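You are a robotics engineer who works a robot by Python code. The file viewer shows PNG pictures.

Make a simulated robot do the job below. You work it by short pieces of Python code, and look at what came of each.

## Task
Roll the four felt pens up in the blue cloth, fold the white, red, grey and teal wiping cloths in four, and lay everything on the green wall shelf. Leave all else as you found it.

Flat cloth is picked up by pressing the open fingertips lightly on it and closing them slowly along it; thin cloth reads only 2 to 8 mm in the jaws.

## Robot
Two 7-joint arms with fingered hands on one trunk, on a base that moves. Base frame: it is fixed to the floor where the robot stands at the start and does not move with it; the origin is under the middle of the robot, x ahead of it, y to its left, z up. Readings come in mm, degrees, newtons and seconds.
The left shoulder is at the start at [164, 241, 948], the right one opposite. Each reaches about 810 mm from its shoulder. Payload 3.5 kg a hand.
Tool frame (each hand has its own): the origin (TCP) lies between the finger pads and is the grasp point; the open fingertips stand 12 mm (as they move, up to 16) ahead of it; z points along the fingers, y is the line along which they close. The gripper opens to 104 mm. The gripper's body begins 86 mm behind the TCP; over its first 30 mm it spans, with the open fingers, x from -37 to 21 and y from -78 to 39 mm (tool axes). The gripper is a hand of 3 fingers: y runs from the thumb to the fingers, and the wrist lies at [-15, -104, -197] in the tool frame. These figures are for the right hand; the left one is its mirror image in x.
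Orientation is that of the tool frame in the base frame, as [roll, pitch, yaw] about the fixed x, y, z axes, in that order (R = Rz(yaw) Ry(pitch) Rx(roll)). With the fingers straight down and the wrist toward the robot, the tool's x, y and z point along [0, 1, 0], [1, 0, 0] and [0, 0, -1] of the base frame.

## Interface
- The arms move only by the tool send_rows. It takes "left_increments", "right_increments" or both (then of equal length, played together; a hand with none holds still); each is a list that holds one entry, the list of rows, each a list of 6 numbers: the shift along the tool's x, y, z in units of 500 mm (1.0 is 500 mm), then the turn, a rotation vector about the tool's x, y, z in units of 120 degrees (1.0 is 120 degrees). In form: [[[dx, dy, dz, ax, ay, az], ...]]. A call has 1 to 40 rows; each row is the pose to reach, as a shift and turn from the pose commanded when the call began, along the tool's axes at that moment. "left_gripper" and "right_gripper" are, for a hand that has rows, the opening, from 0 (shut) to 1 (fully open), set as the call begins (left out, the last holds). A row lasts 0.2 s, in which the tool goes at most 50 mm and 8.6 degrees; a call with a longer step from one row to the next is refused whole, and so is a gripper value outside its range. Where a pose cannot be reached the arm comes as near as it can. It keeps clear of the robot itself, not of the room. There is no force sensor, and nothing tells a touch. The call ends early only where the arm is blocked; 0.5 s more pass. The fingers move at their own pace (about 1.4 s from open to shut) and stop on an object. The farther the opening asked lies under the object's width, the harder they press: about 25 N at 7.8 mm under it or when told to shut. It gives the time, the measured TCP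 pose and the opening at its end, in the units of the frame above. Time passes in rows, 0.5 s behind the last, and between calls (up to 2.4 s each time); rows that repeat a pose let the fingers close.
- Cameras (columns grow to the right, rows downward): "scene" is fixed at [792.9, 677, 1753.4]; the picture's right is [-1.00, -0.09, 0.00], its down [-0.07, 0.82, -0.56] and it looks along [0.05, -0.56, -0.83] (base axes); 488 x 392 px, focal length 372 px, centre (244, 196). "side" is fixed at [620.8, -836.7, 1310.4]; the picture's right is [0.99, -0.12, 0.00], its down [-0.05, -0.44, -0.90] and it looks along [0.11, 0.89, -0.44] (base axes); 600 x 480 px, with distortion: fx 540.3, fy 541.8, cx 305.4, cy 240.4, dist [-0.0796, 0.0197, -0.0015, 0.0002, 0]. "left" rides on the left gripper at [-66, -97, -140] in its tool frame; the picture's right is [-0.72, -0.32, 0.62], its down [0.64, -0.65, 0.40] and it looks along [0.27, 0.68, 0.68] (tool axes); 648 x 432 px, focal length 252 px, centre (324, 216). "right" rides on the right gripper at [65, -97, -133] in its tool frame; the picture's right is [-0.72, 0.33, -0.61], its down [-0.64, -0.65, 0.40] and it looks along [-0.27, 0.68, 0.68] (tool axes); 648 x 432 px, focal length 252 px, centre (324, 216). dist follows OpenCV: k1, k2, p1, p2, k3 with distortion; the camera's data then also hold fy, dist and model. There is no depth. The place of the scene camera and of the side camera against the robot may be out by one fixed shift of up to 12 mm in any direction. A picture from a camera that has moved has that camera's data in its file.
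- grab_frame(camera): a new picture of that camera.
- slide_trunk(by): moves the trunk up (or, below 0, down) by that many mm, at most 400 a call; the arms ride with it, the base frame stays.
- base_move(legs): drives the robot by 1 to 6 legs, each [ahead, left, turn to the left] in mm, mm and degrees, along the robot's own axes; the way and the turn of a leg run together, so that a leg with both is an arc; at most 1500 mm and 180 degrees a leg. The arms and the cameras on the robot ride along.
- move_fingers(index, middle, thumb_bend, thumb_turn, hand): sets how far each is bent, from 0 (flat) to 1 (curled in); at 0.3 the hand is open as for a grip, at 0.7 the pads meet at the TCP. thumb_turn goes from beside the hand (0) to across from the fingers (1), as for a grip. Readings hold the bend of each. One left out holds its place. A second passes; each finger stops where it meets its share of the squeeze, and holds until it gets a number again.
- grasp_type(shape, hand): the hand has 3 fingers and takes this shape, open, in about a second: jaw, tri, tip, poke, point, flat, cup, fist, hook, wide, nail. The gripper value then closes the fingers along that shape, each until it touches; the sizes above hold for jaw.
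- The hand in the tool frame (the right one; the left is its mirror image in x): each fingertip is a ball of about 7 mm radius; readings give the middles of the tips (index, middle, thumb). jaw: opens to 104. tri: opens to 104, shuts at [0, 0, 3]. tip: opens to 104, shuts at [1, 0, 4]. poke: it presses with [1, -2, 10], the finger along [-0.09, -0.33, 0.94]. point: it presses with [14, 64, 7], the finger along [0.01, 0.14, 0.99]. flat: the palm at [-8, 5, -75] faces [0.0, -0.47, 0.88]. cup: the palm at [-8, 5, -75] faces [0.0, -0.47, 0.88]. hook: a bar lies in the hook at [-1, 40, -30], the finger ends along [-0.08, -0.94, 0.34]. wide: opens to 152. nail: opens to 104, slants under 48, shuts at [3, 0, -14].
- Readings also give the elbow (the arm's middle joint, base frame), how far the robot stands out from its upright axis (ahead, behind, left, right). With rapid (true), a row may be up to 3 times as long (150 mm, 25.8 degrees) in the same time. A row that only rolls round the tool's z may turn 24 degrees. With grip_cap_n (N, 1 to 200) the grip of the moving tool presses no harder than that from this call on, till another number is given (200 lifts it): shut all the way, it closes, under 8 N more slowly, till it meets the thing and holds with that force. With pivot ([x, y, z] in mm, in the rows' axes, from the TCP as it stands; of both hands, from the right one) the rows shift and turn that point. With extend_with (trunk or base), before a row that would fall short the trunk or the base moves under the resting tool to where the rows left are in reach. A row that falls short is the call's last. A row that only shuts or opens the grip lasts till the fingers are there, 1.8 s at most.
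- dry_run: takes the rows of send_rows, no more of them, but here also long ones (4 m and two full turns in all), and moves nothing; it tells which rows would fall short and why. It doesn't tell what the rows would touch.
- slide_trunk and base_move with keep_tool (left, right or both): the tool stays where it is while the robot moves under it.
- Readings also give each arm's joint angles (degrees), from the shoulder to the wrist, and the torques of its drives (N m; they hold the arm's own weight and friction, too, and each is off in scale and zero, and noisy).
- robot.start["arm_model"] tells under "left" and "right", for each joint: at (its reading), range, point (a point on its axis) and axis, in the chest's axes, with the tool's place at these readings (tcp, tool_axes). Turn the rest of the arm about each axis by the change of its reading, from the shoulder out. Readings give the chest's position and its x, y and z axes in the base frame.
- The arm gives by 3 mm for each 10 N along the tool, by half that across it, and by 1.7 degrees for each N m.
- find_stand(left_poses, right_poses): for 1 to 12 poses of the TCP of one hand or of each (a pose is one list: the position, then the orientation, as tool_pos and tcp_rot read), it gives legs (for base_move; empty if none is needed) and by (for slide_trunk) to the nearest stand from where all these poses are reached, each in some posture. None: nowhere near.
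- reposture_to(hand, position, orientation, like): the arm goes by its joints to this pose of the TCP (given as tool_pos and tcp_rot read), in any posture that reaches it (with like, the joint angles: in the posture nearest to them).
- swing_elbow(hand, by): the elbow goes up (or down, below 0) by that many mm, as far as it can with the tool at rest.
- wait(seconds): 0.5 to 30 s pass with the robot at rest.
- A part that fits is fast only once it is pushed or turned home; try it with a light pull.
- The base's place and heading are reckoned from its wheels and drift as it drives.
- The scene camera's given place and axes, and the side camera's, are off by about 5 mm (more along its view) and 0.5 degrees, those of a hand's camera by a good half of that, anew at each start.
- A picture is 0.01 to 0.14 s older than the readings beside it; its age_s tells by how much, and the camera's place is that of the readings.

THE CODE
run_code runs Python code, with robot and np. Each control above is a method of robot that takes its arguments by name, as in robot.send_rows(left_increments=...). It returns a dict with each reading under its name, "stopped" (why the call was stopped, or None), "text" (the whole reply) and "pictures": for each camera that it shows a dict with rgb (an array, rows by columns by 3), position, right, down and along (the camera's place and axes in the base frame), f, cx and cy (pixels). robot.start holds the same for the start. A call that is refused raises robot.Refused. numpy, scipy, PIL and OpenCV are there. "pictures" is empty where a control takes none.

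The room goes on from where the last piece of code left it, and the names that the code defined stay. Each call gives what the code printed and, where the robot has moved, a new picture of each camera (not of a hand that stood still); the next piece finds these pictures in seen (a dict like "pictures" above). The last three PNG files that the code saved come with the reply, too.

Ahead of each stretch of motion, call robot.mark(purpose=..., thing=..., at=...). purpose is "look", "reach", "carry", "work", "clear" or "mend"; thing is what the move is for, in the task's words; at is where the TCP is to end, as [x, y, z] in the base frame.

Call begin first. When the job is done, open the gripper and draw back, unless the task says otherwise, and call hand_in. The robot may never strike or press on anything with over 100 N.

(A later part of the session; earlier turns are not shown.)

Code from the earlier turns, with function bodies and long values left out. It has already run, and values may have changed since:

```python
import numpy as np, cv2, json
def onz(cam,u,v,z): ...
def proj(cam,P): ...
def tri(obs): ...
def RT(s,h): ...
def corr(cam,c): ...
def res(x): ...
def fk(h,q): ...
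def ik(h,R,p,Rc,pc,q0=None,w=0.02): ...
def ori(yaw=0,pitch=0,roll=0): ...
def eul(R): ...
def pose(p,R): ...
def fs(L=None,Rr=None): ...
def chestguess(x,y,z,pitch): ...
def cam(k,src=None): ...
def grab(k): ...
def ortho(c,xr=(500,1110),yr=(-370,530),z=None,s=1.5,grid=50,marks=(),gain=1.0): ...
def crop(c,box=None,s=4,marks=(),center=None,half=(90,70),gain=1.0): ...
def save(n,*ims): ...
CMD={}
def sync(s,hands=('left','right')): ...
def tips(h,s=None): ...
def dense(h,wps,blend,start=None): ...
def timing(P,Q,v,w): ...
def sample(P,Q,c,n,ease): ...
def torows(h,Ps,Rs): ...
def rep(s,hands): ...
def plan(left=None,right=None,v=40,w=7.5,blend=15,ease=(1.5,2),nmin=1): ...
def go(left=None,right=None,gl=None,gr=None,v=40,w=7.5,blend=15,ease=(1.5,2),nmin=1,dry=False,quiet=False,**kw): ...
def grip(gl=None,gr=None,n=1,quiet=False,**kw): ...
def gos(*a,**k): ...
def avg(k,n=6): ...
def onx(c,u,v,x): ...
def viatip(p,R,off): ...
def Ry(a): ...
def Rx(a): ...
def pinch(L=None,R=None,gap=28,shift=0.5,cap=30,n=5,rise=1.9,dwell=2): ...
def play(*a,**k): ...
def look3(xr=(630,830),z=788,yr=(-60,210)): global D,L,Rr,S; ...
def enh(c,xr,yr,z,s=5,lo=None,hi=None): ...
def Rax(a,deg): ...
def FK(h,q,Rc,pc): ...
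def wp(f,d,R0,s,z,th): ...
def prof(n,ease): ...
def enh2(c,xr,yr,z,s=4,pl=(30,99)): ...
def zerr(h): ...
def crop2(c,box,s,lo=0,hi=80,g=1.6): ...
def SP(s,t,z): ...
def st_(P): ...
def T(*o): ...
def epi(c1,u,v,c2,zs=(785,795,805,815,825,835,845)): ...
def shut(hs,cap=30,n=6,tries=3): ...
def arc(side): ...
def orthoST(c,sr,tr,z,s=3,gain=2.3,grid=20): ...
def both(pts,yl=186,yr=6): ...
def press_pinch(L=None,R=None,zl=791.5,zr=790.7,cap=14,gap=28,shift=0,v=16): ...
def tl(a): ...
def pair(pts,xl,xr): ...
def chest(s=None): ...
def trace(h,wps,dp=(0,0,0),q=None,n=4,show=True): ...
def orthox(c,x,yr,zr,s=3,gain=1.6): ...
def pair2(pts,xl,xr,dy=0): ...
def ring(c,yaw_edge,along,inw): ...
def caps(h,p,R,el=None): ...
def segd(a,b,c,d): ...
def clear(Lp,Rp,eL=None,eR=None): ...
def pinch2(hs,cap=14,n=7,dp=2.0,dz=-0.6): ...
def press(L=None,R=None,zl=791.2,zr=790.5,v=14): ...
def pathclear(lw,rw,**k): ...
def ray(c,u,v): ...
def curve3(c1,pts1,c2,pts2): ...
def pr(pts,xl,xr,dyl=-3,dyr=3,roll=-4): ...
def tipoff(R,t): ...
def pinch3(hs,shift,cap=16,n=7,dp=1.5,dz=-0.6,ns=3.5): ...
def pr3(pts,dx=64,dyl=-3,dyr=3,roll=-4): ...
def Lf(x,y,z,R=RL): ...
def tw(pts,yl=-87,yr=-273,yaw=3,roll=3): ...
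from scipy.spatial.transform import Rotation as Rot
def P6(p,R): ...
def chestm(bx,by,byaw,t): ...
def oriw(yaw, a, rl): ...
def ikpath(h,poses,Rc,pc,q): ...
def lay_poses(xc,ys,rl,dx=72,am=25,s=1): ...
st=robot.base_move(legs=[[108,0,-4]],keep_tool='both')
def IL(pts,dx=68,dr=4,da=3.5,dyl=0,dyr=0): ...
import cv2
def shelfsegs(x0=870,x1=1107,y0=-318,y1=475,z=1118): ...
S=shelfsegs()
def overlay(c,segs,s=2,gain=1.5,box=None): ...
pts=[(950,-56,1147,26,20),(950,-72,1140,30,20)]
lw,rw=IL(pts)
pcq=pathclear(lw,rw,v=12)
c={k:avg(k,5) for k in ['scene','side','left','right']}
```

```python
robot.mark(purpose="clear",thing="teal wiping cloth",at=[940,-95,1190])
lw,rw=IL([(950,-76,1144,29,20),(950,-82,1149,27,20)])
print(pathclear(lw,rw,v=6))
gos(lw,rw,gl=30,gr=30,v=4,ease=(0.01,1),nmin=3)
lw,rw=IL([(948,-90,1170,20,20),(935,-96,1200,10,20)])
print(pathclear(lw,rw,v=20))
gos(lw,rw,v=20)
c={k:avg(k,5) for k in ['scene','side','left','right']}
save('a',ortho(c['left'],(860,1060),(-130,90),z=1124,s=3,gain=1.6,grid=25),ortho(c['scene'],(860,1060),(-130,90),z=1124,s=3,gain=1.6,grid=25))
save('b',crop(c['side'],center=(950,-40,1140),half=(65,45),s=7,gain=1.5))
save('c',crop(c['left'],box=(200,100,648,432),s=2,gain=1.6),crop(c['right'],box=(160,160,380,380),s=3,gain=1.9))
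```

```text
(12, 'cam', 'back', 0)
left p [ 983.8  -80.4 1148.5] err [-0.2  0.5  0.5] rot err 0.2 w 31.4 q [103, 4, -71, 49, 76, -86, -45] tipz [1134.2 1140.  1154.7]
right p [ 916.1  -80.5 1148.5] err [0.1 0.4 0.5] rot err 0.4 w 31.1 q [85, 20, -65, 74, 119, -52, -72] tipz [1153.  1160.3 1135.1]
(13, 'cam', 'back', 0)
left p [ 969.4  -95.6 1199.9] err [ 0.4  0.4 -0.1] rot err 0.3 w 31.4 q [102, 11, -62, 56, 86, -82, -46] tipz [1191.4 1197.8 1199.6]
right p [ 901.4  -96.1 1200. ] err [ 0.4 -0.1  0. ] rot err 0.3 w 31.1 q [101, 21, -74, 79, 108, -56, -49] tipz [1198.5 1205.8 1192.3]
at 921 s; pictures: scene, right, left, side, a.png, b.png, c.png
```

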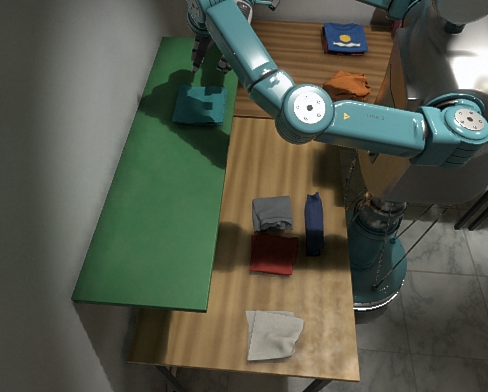

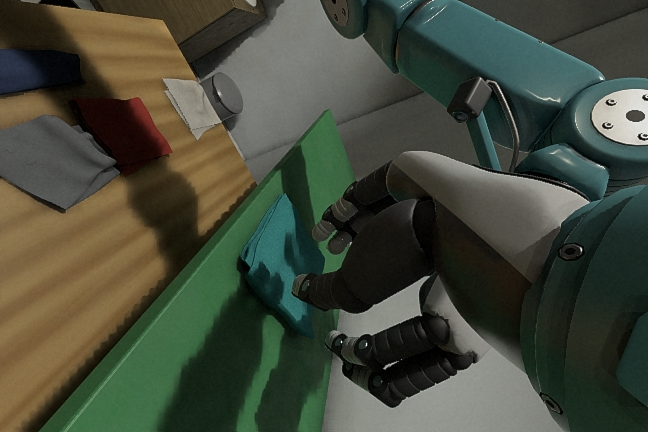

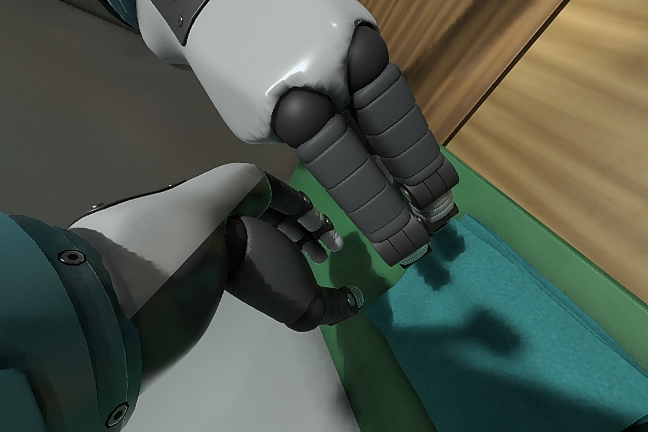

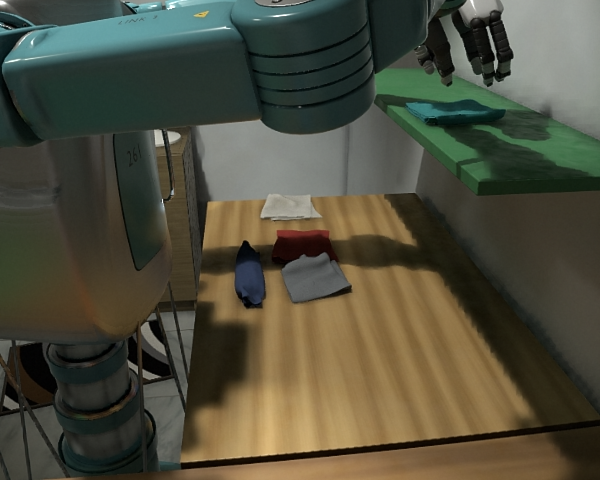

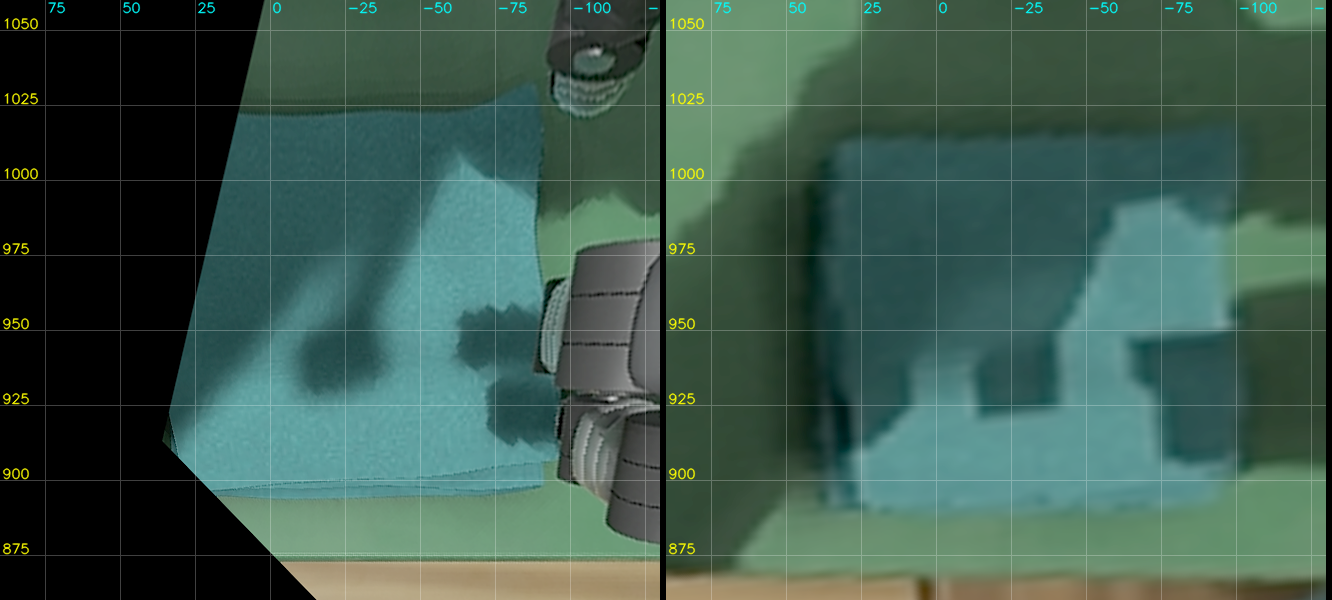

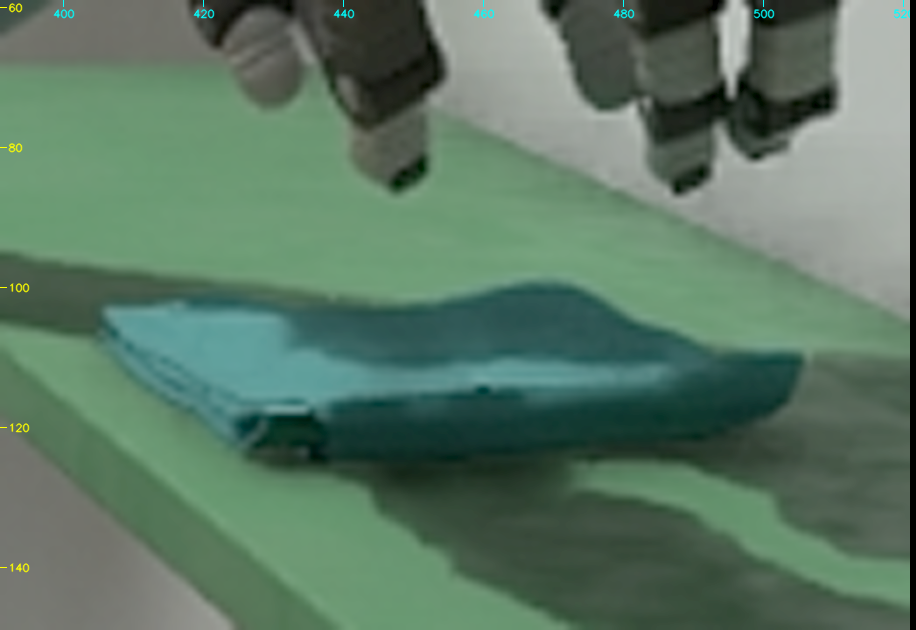

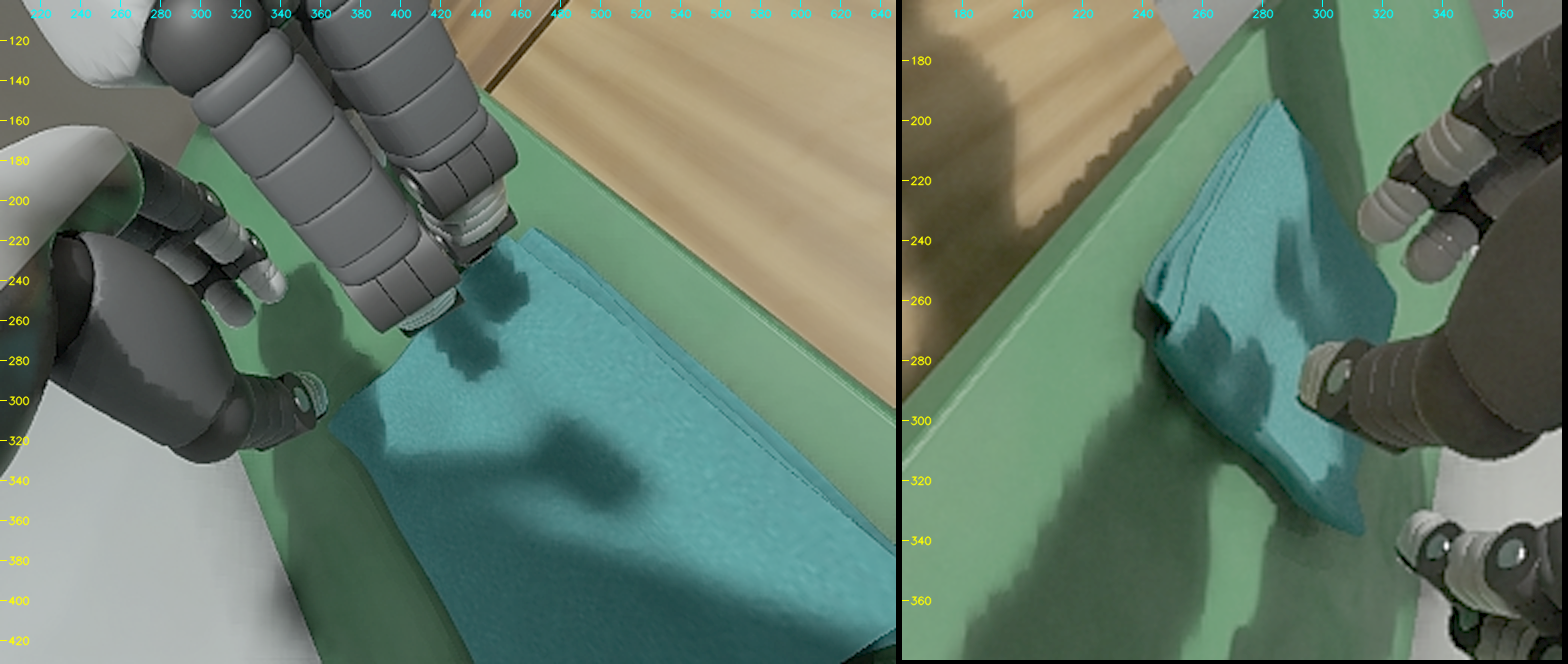

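```python
robot.mark(purpose="reach",thing="grey wiping cloth",at=[748,25,870])
lw,rw=IL([(790,-105,1190,4,17),(748,-112,1060,0,10),(748,-115,880,0,2)],da=1.5)
pcq=pathclear(lw,rw,v=45); print(pcq); assert pcq[0]>=8
go(lw,rw,dry=True,v=45)
gos(lw,rw,v=45,blend=50)
hd=np.radians(st['robot x, y, heading'][2])
d=np.array([0,140.]); a_=d[0]*np.cos(hd)+d[1]*np.sin(hd); l_=-d[0]*np.sin(hd)+d[1]*np.cos(hd)
st=robot.base_move(legs=[[float(a_),float(l_),0]]); sync(st)
print(st['stopped'],st['robot x, y, heading'],st['left_tool_pos'],st['right_tool_pos'])
c={k:avg(k,5) for k in ['scene','side','left','right']}
save('a',ortho(c['left'],(640,840),(-30,180),z=786,s=3,gain=1.8,grid=25),ortho(c['right'],(640,840),(-30,180),z=786,s=3,gain=1.8,grid=25))
save('c',crop(c['left'],box=(200,100,648,432),s=2,gain=1.8),crop(c['right'],box=(100,60,460,400),s=2,gain=1.8))
```

```text
(15, 'cam', 'back', 3)
dry 12 ok
left p [ 781.9 -114.9  879.9] err [-0.1  0.1 -0.1] rot err 0.3 w 31.4 q [61, 29, -74, 98, 74, -56, -26] tipz [876.  876.9 876.6]
right p [ 713.9 -115.3  879.6] err [-0.1 -0.3 -0.4] rot err 0.3 w 31.1 q [81, 30, -104, 112, 70, -37, -11] tipz [875.5 877.7 875.9]
None [350.5, 51.8, -4.1] [782.1, 29.0, 880.2] [714.3, 28.4, 880.1]
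at 926 s; pictures: scene, right, left, side, a.png, c.png
```

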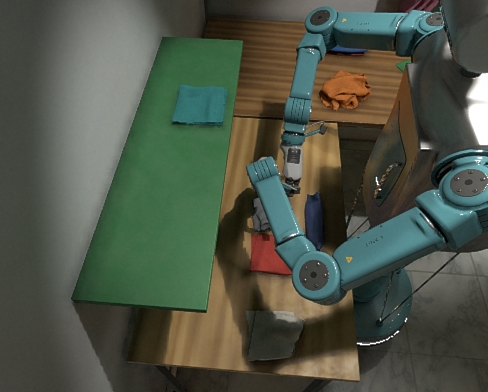

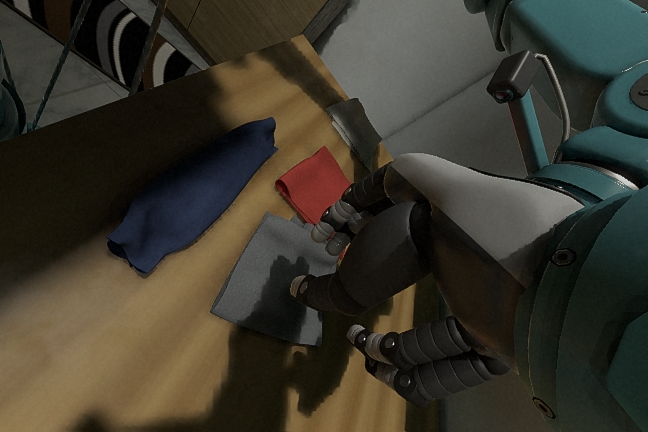

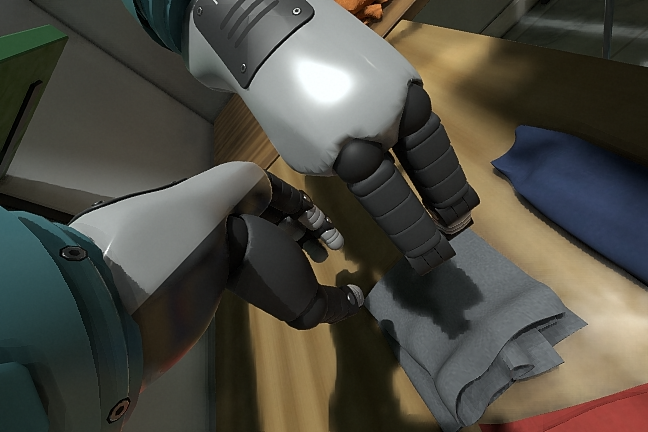

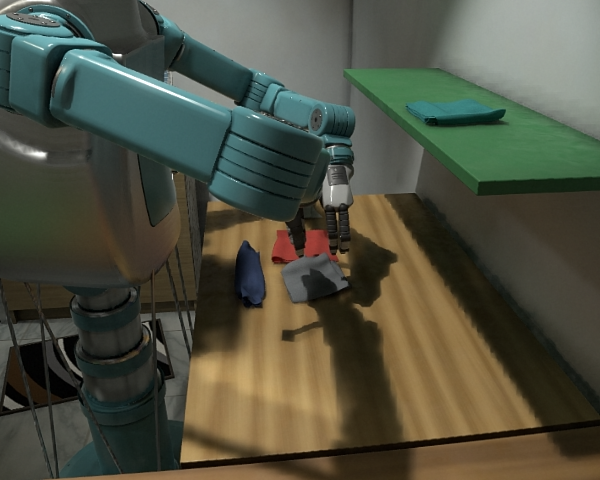

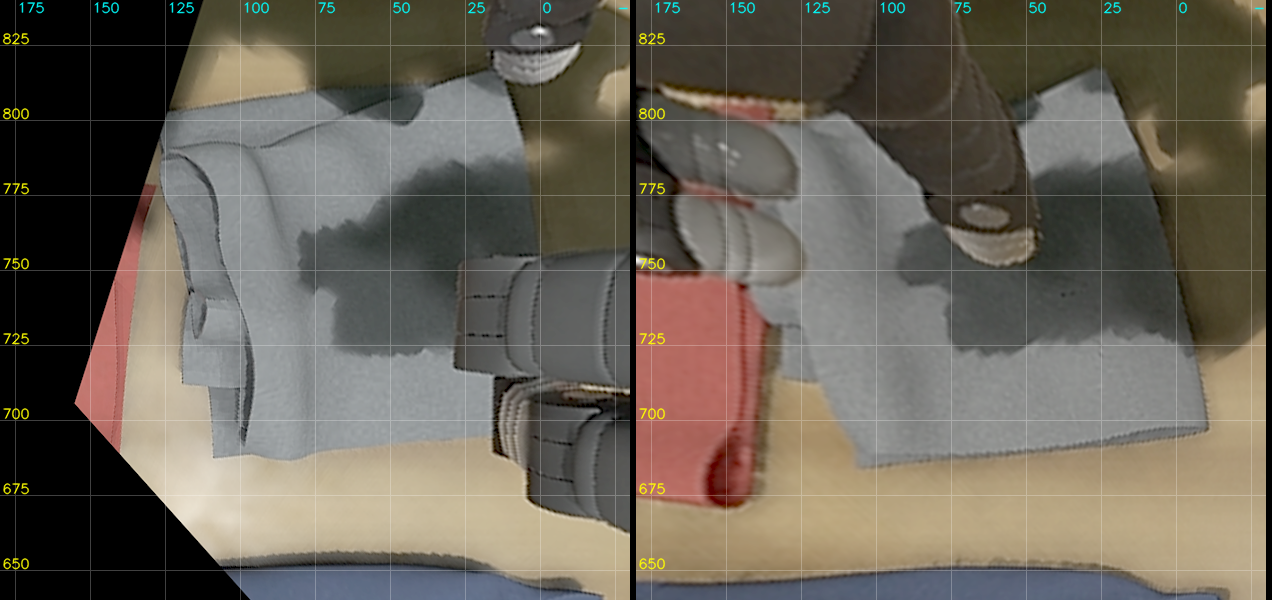

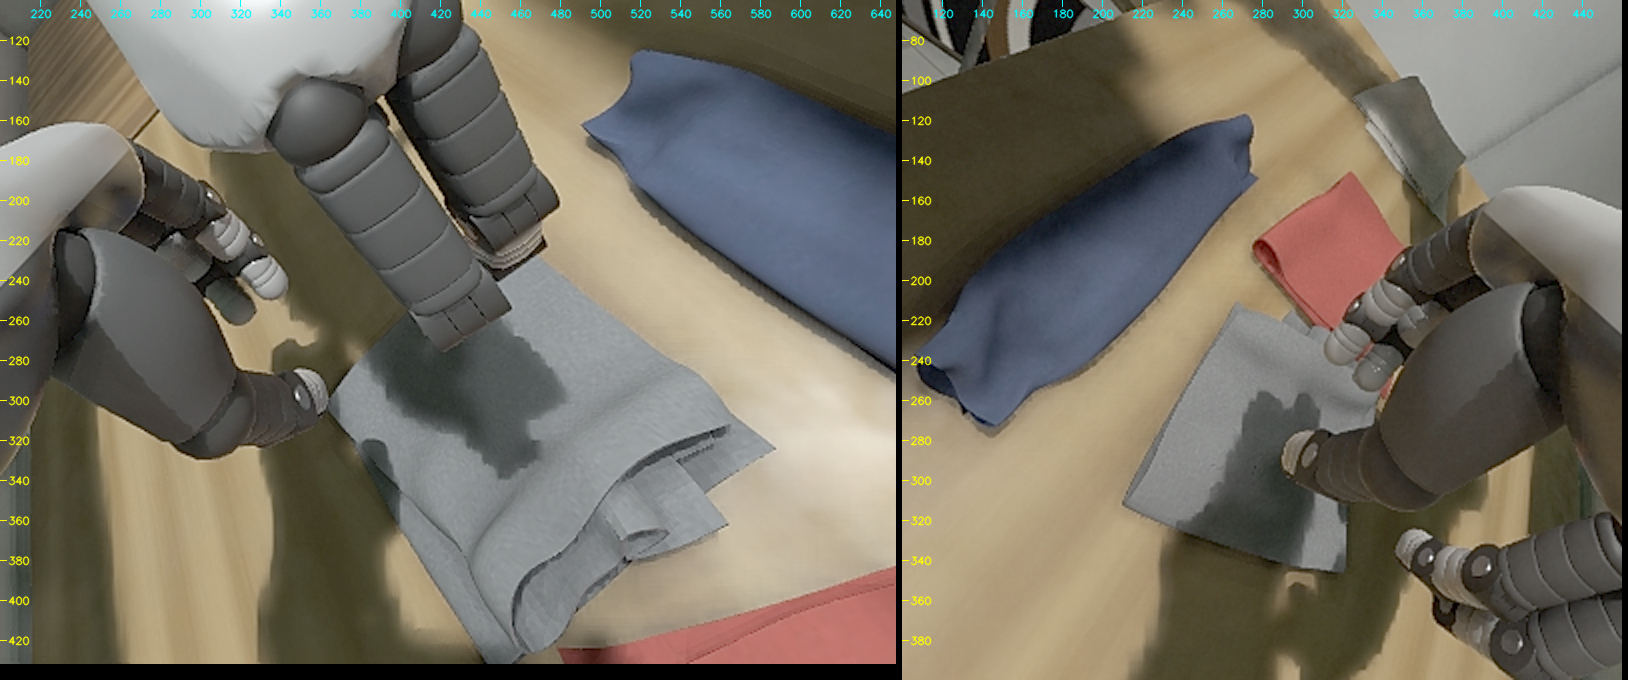

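```python
def Rz(a): return Rot.from_euler('z',a,degrees=True).as_matrix()
def IL2(pts,dx=66,dr=4,da=1.0,dzl=0):
    # pts: x,y,z,a,rl,psi
    lw=[];rw=[]
    for x,y,z,a,rl,ps in pts:
        u=Rz(ps)@np.array([dx/2,0,0.]); p=np.array([x,y,z],float)
        lw.append((tuple(p+u+np.array([0,0,dzl])),Rz(ps)@oriw(-90,a-da,rl)))
        rw.append((tuple(p-u),Rz(ps)@oriw(90,a+da,rl+dr)))
    return lw,rw
lw,rw=IL2([(755,19.5,812,2.5,0,10.5)])
pcq=pathclear(lw,rw,v=20); print(pcq); assert pcq[0]>=8
go(lw,rw,dry=True,v=20)
gos(lw,rw,v=20,gl=34,gr=34)
c={k:avg(k,5) for k in ['side','left','right']}
mk=[tuple(p) for h in ('left','right') for p in tips(h)]
print(np.round(mk,1))
mk=[(p[0],p[1],788) for p in mk]
save('a',ortho(c['left'],(660,840),(-40,140),z=790,s=4,gain=1.8,grid=25,marks=mk),ortho(c['right'],(660,840),(-40,140),z=790,s=4,gain=1.8,grid=25,marks=mk))
save('b',crop(c['side'],center=(755,20,790),half=(55,40),s=8,gain=1.5))
save('c',crop(c['left'],box=(260,160,560,420),s=3,gain=1.8),crop(c['right'],box=(180,160,480,420),s=3,gain=1.8))
```

```text
(17, 'back', 'back', 3)
dry 6 ok
left p [787.   24.9 811.7] err [-0.4 -0.6 -0.3] rot err 0.1 w 35.0 q [55, 25, -76, 90, 63, -51, -17] tipz [807.2 806.5 808.5]
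right p [723.1  12.8 812.7] err [ 0.5 -0.7  0.7] rot err 0.3 w 33.9 q [73, 28, -104, 95, 96, -35, -52] tipz [809.5 810.8 808. ]
[[785.6   0.5 807.2]
 [801.9   3.4 806.5]
 [782.9  49.6 808.5]
 [713.1  35.2 809.5]
 [729.8  38.9 810.8]
 [728.3 -11.1 808. ]]
at 928 s; pictures: scene, right, left, side, a.png, b.png, c.png
```

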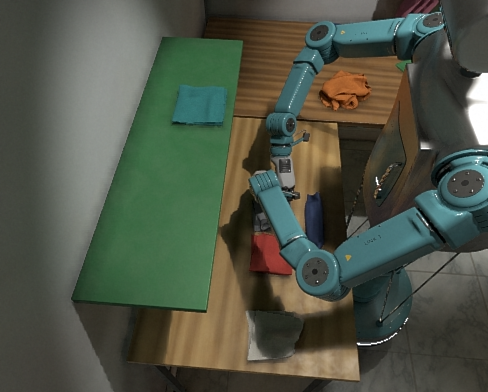

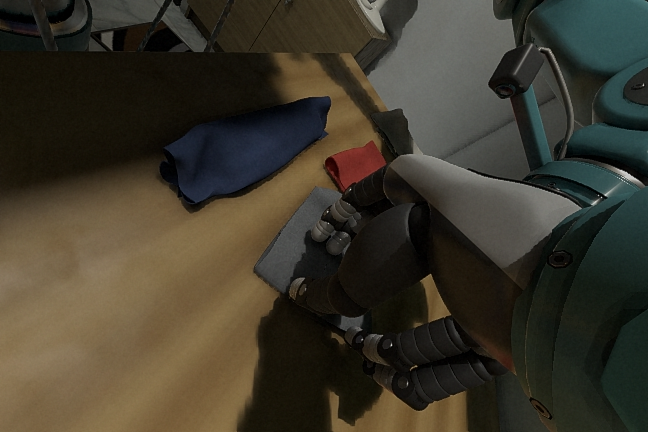

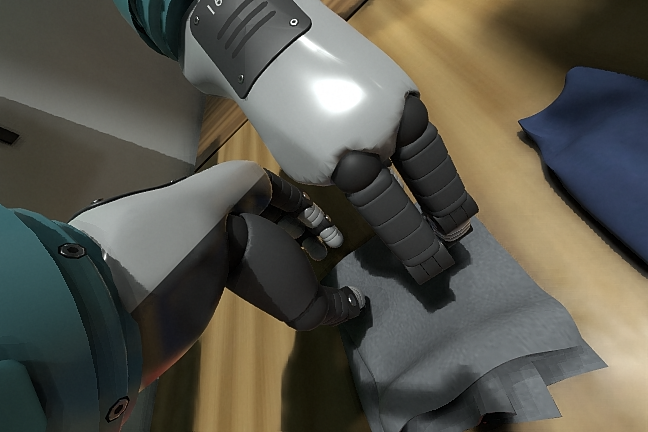

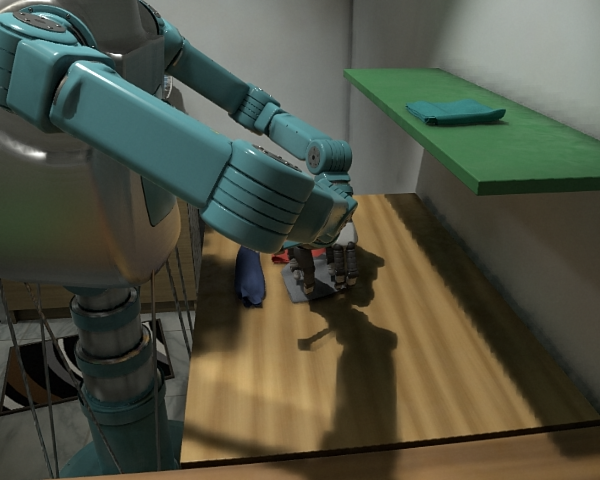

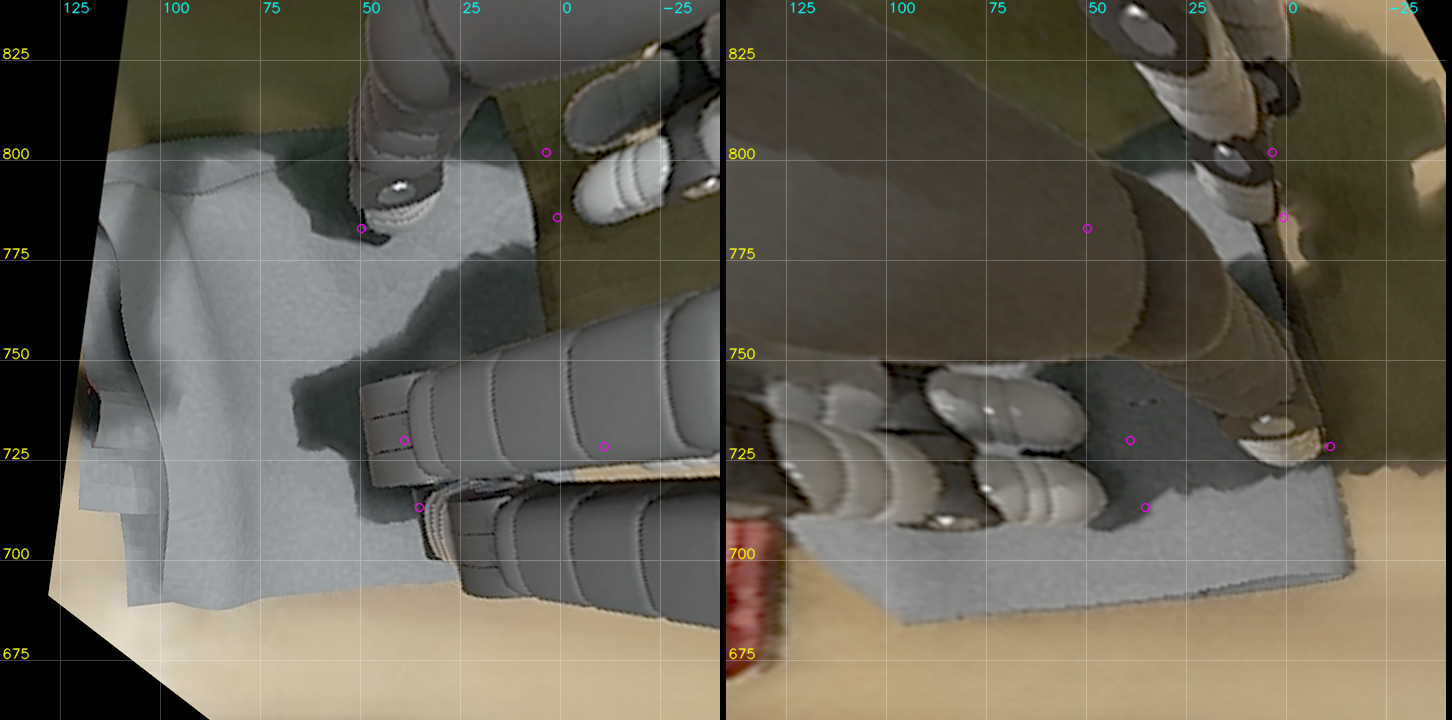

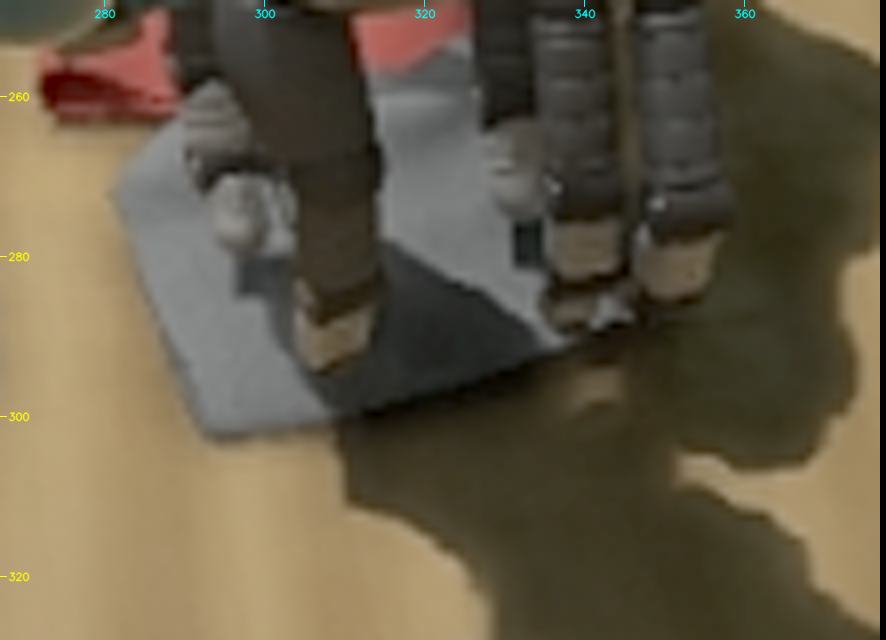

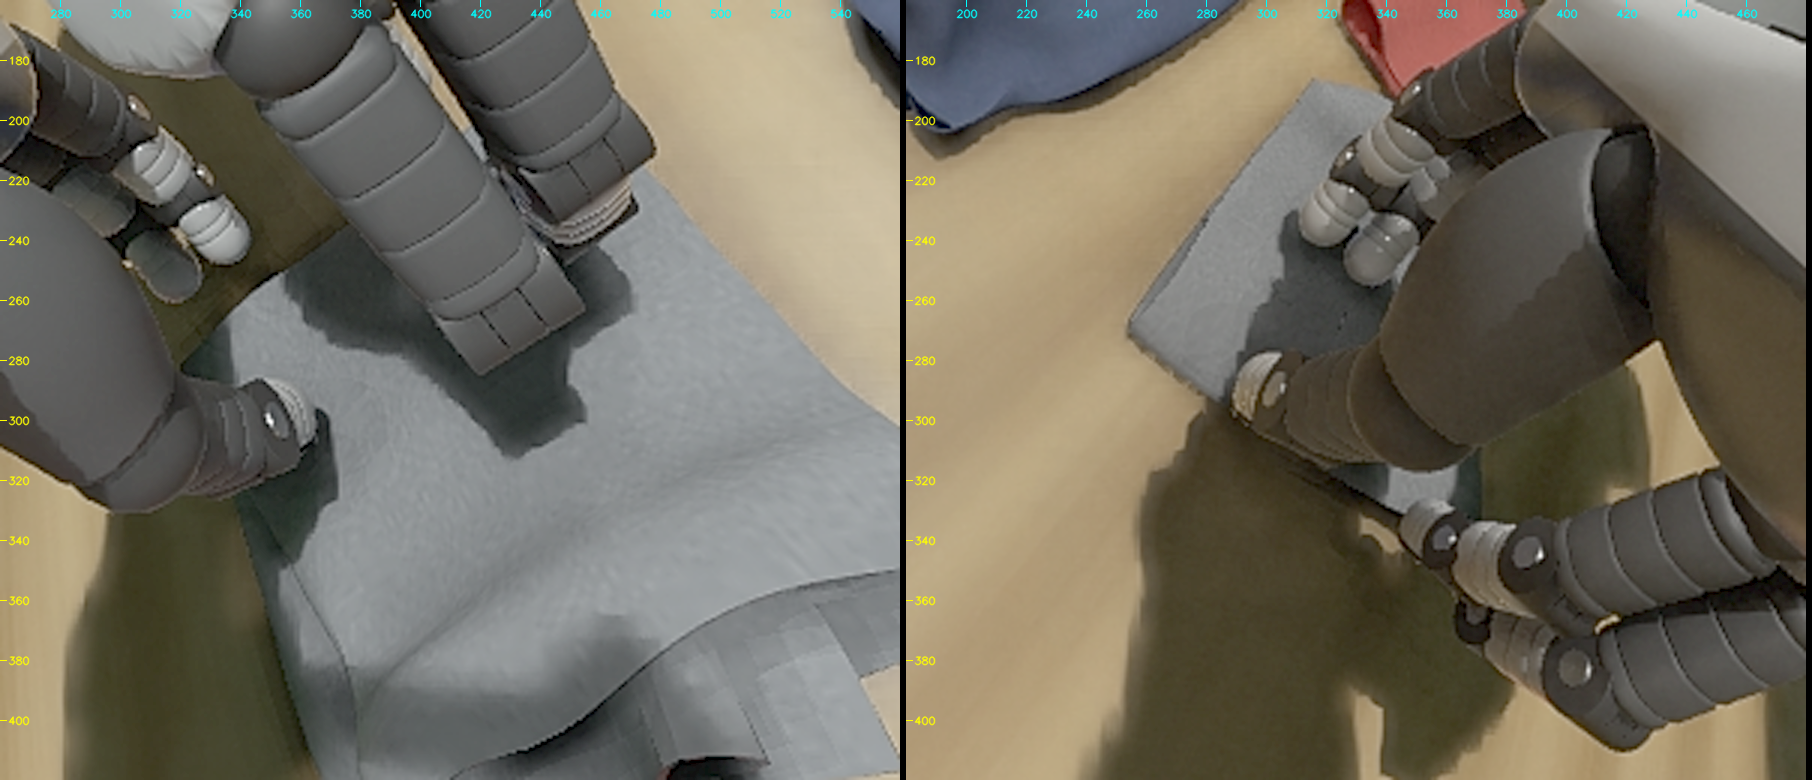

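```python
lw,rw=IL2([(753.5,17,801,2.5,0,11)])
gos(lw,rw,v=10,gl=40,gr=40)
lw,rw=IL2([(753.5,17,791.8,2.5,0,11)],dzl=.5)
gos(lw,rw,v=6)
print(zerr('left'),zerr('right'),tips('left'),tips('right'))
c={k:avg(k,5) for k in ['side','left','right']}
save('b',crop(c['side'],center=(755,20,790),half=(55,40),s=8,gain=1.5))
save('c',crop(c['left'],box=(260,160,560,420),s=3,gain=1.8),crop(c['right'],box=(180,160,480,420),s=3,gain=1.8))
```

```text
left p [786.5  22.3 801.7] err [ 0.6 -1.   0.7] rot err 0.2 w 40.0 q [54, 24, -77, 89, 62, -50, -17] tipz [797.9 797.  799.3]
right p [721.6   9.7 801.4] err [ 0.5 -1.   0.4] rot err 0.3 w 38.9 q [71, 28, -104, 94, 97, -35, -55] tipz [797.7 800.  797. ]
left p [785.4  22.5 793.7] err [-0.5 -0.8  1.4] rot err 0.2 w 40.3 q [54, 24, -77, 88, 62, -49, -17] tipz [789.9 789.  791.3]
right p [721.5  10.4 793.7] err [ 0.4 -0.3  1.9] rot err 0.2 w 39.5 q [70, 28, -103, 92, 97, -34, -56] tipz [790.  792.4 789.3]
1.400000000000091 1.900000000000091 [[784.1  -4.6 789.9]
 [801.4  -1.6 789. ]
 [780.   50.5 791.3]] [[710.7  35.9 790. ]
 [727.4  39.3 792.4]
 [727.5 -16.7 789.3]]
at 930 s; pictures: scene, right, left, side, b.png, c.png
```

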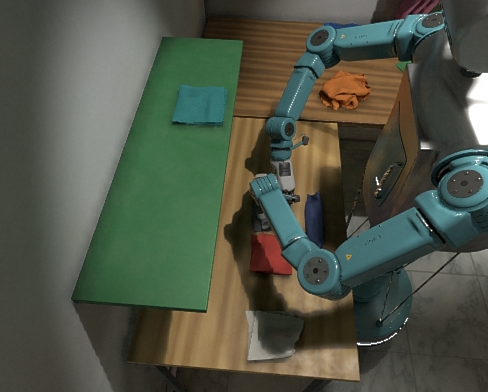

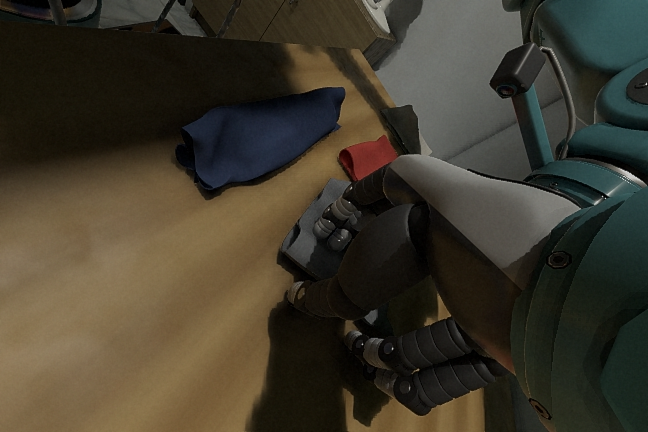

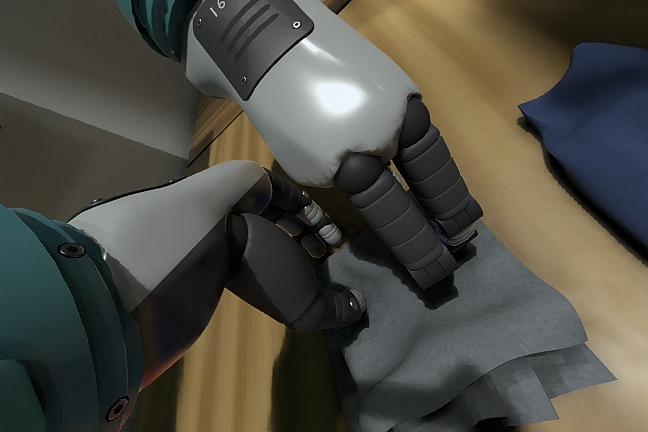

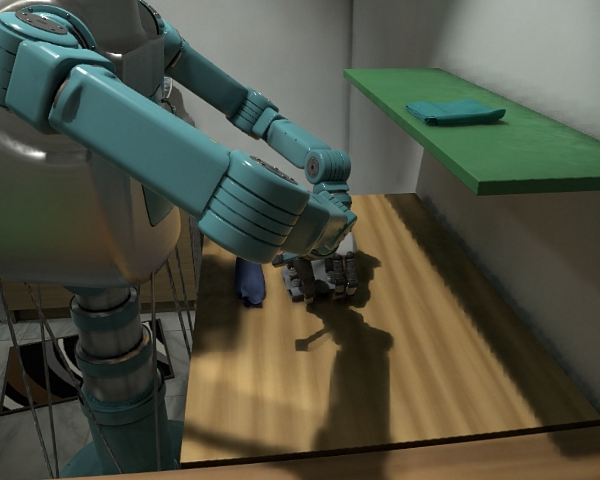

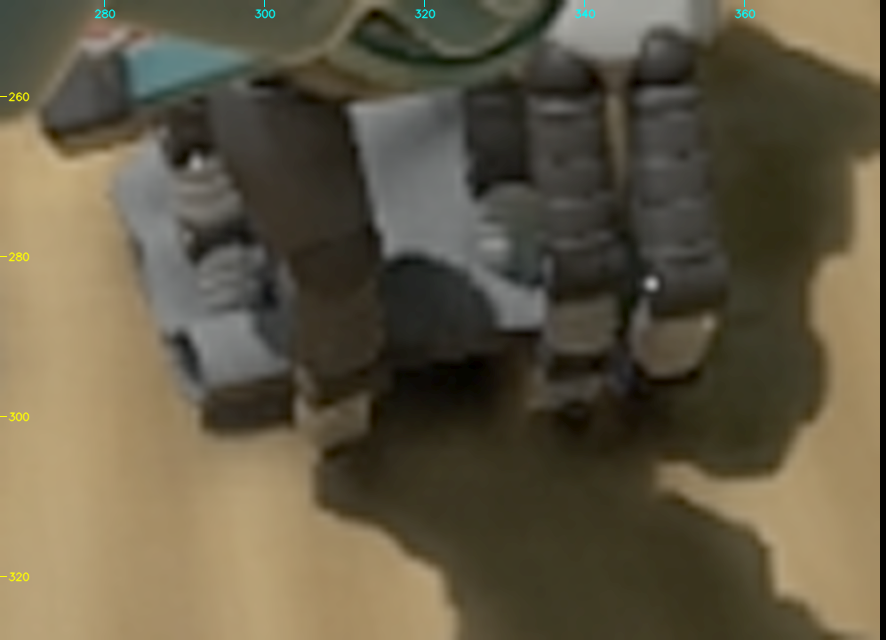

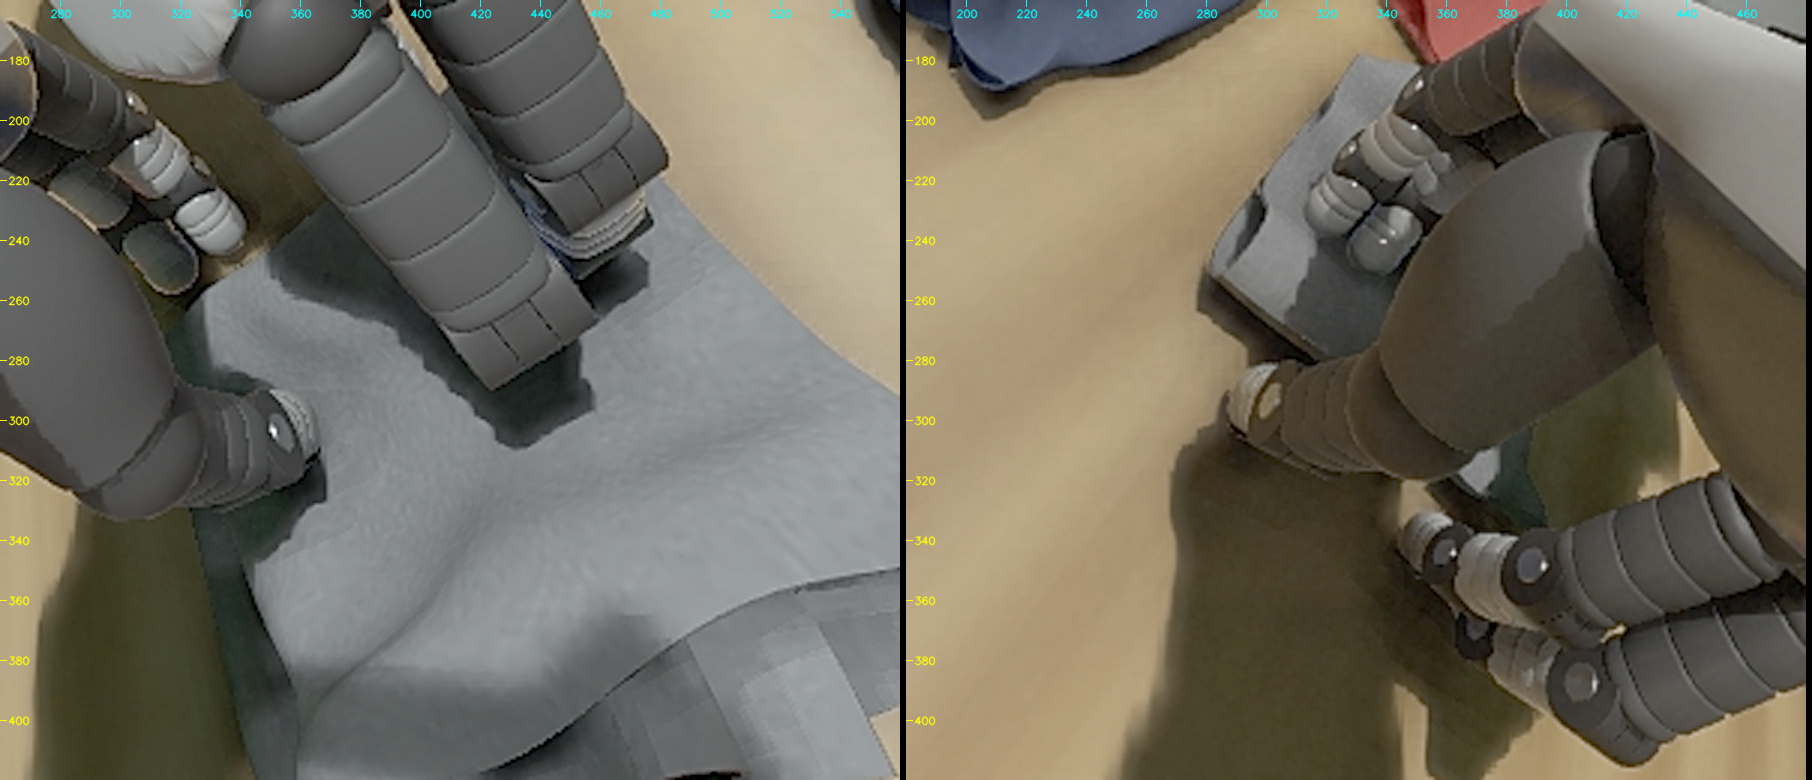

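```python
robot.mark(purpose="carry",thing="grey wiping cloth",at=[750,35,825])
hs={h:CMD[h] for h in ('left','right')}
print(type(hs))
try:
    pinch3(['left','right'],{'left':(-3.5,18,0),'right':(-3.5,18,0)},cap=16,dp=0.5,dz=-0.3,ns=3.3)
except Exception as e:
    import traceback; traceback.print_exc()
print({h:np.round(CMD[h][1],1) for h in CMD}, st['left_gripper_width'],st['right_gripper_width'])
```

```text
<class 'dict'>
[('left', 0.0, 2.8, [[-5.7, 3.1, 4.4], [9.9, 2.2, 4.2], [0.2, -10.9, 3.0]]), ('right', 0.0, 3.6, [[7.7, -2.6, 3.5], [-9.7, 2.6, 3.4], [-3.4, -13.9, 2.7]])]
{'left': array([782.4,  41.3, 792. ]), 'right': array([717.6,  28.7, 791.5])} 0.0 0.0
at 932 s; pictures: scene, right, left, side
```

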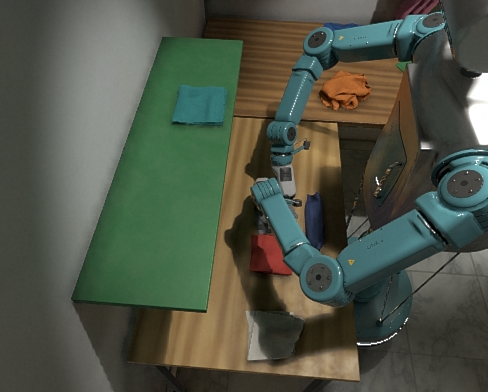

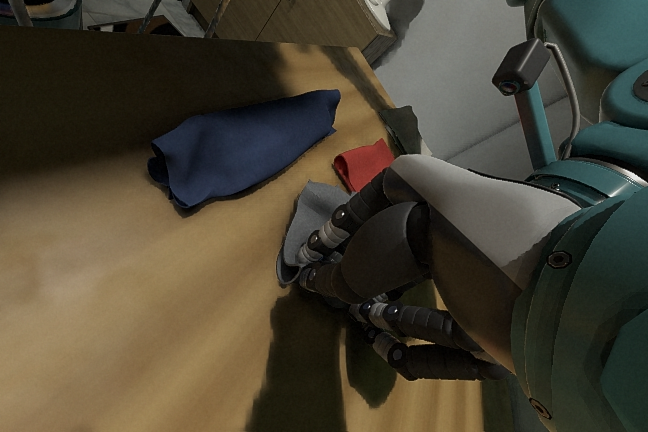

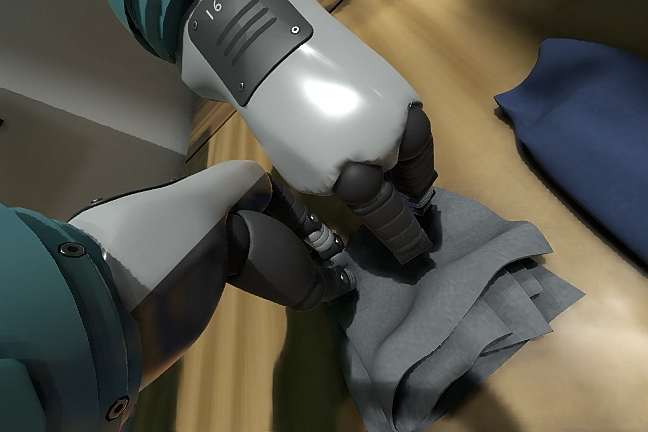

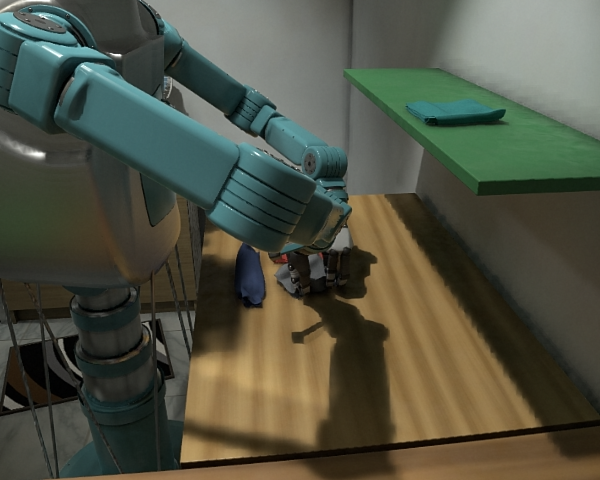

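```python
lw,rw=IL2([(750,37,828,1,1,10)])
print(pathclear(lw,rw,v=10))
gos(lw,rw,v=10)
c={k:avg(k,5) for k in ['side','left','right']}
save('b',crop(c['side'],center=(750,35,810),half=(55,45),s=8,gain=1.6))
save('c',crop(c['left'],box=(260,140,600,432),s=2.7,gain=1.9),crop(c['right'],box=(180,140,480,432),s=2.7,gain=1.9))
```

```text
(17, 'back', 'back', 0)
left p [782.2  41.8 828.4] err [-0.3 -0.9  0.4] rot err 0.3 w 0.0 q [55, 30, -75, 97, 63, -51, -16] tipz [824.  825.7 824.8]
right p [718.   30.8 828. ] err [ 0.5 -0.5  0. ] rot err 0.2 w 0.0 q [76, 26, -106, 99, 88, -33, -40] tipz [824.3 823.7 825.1]
at 935 s; pictures: scene, right, left, side, b.png, c.png
```

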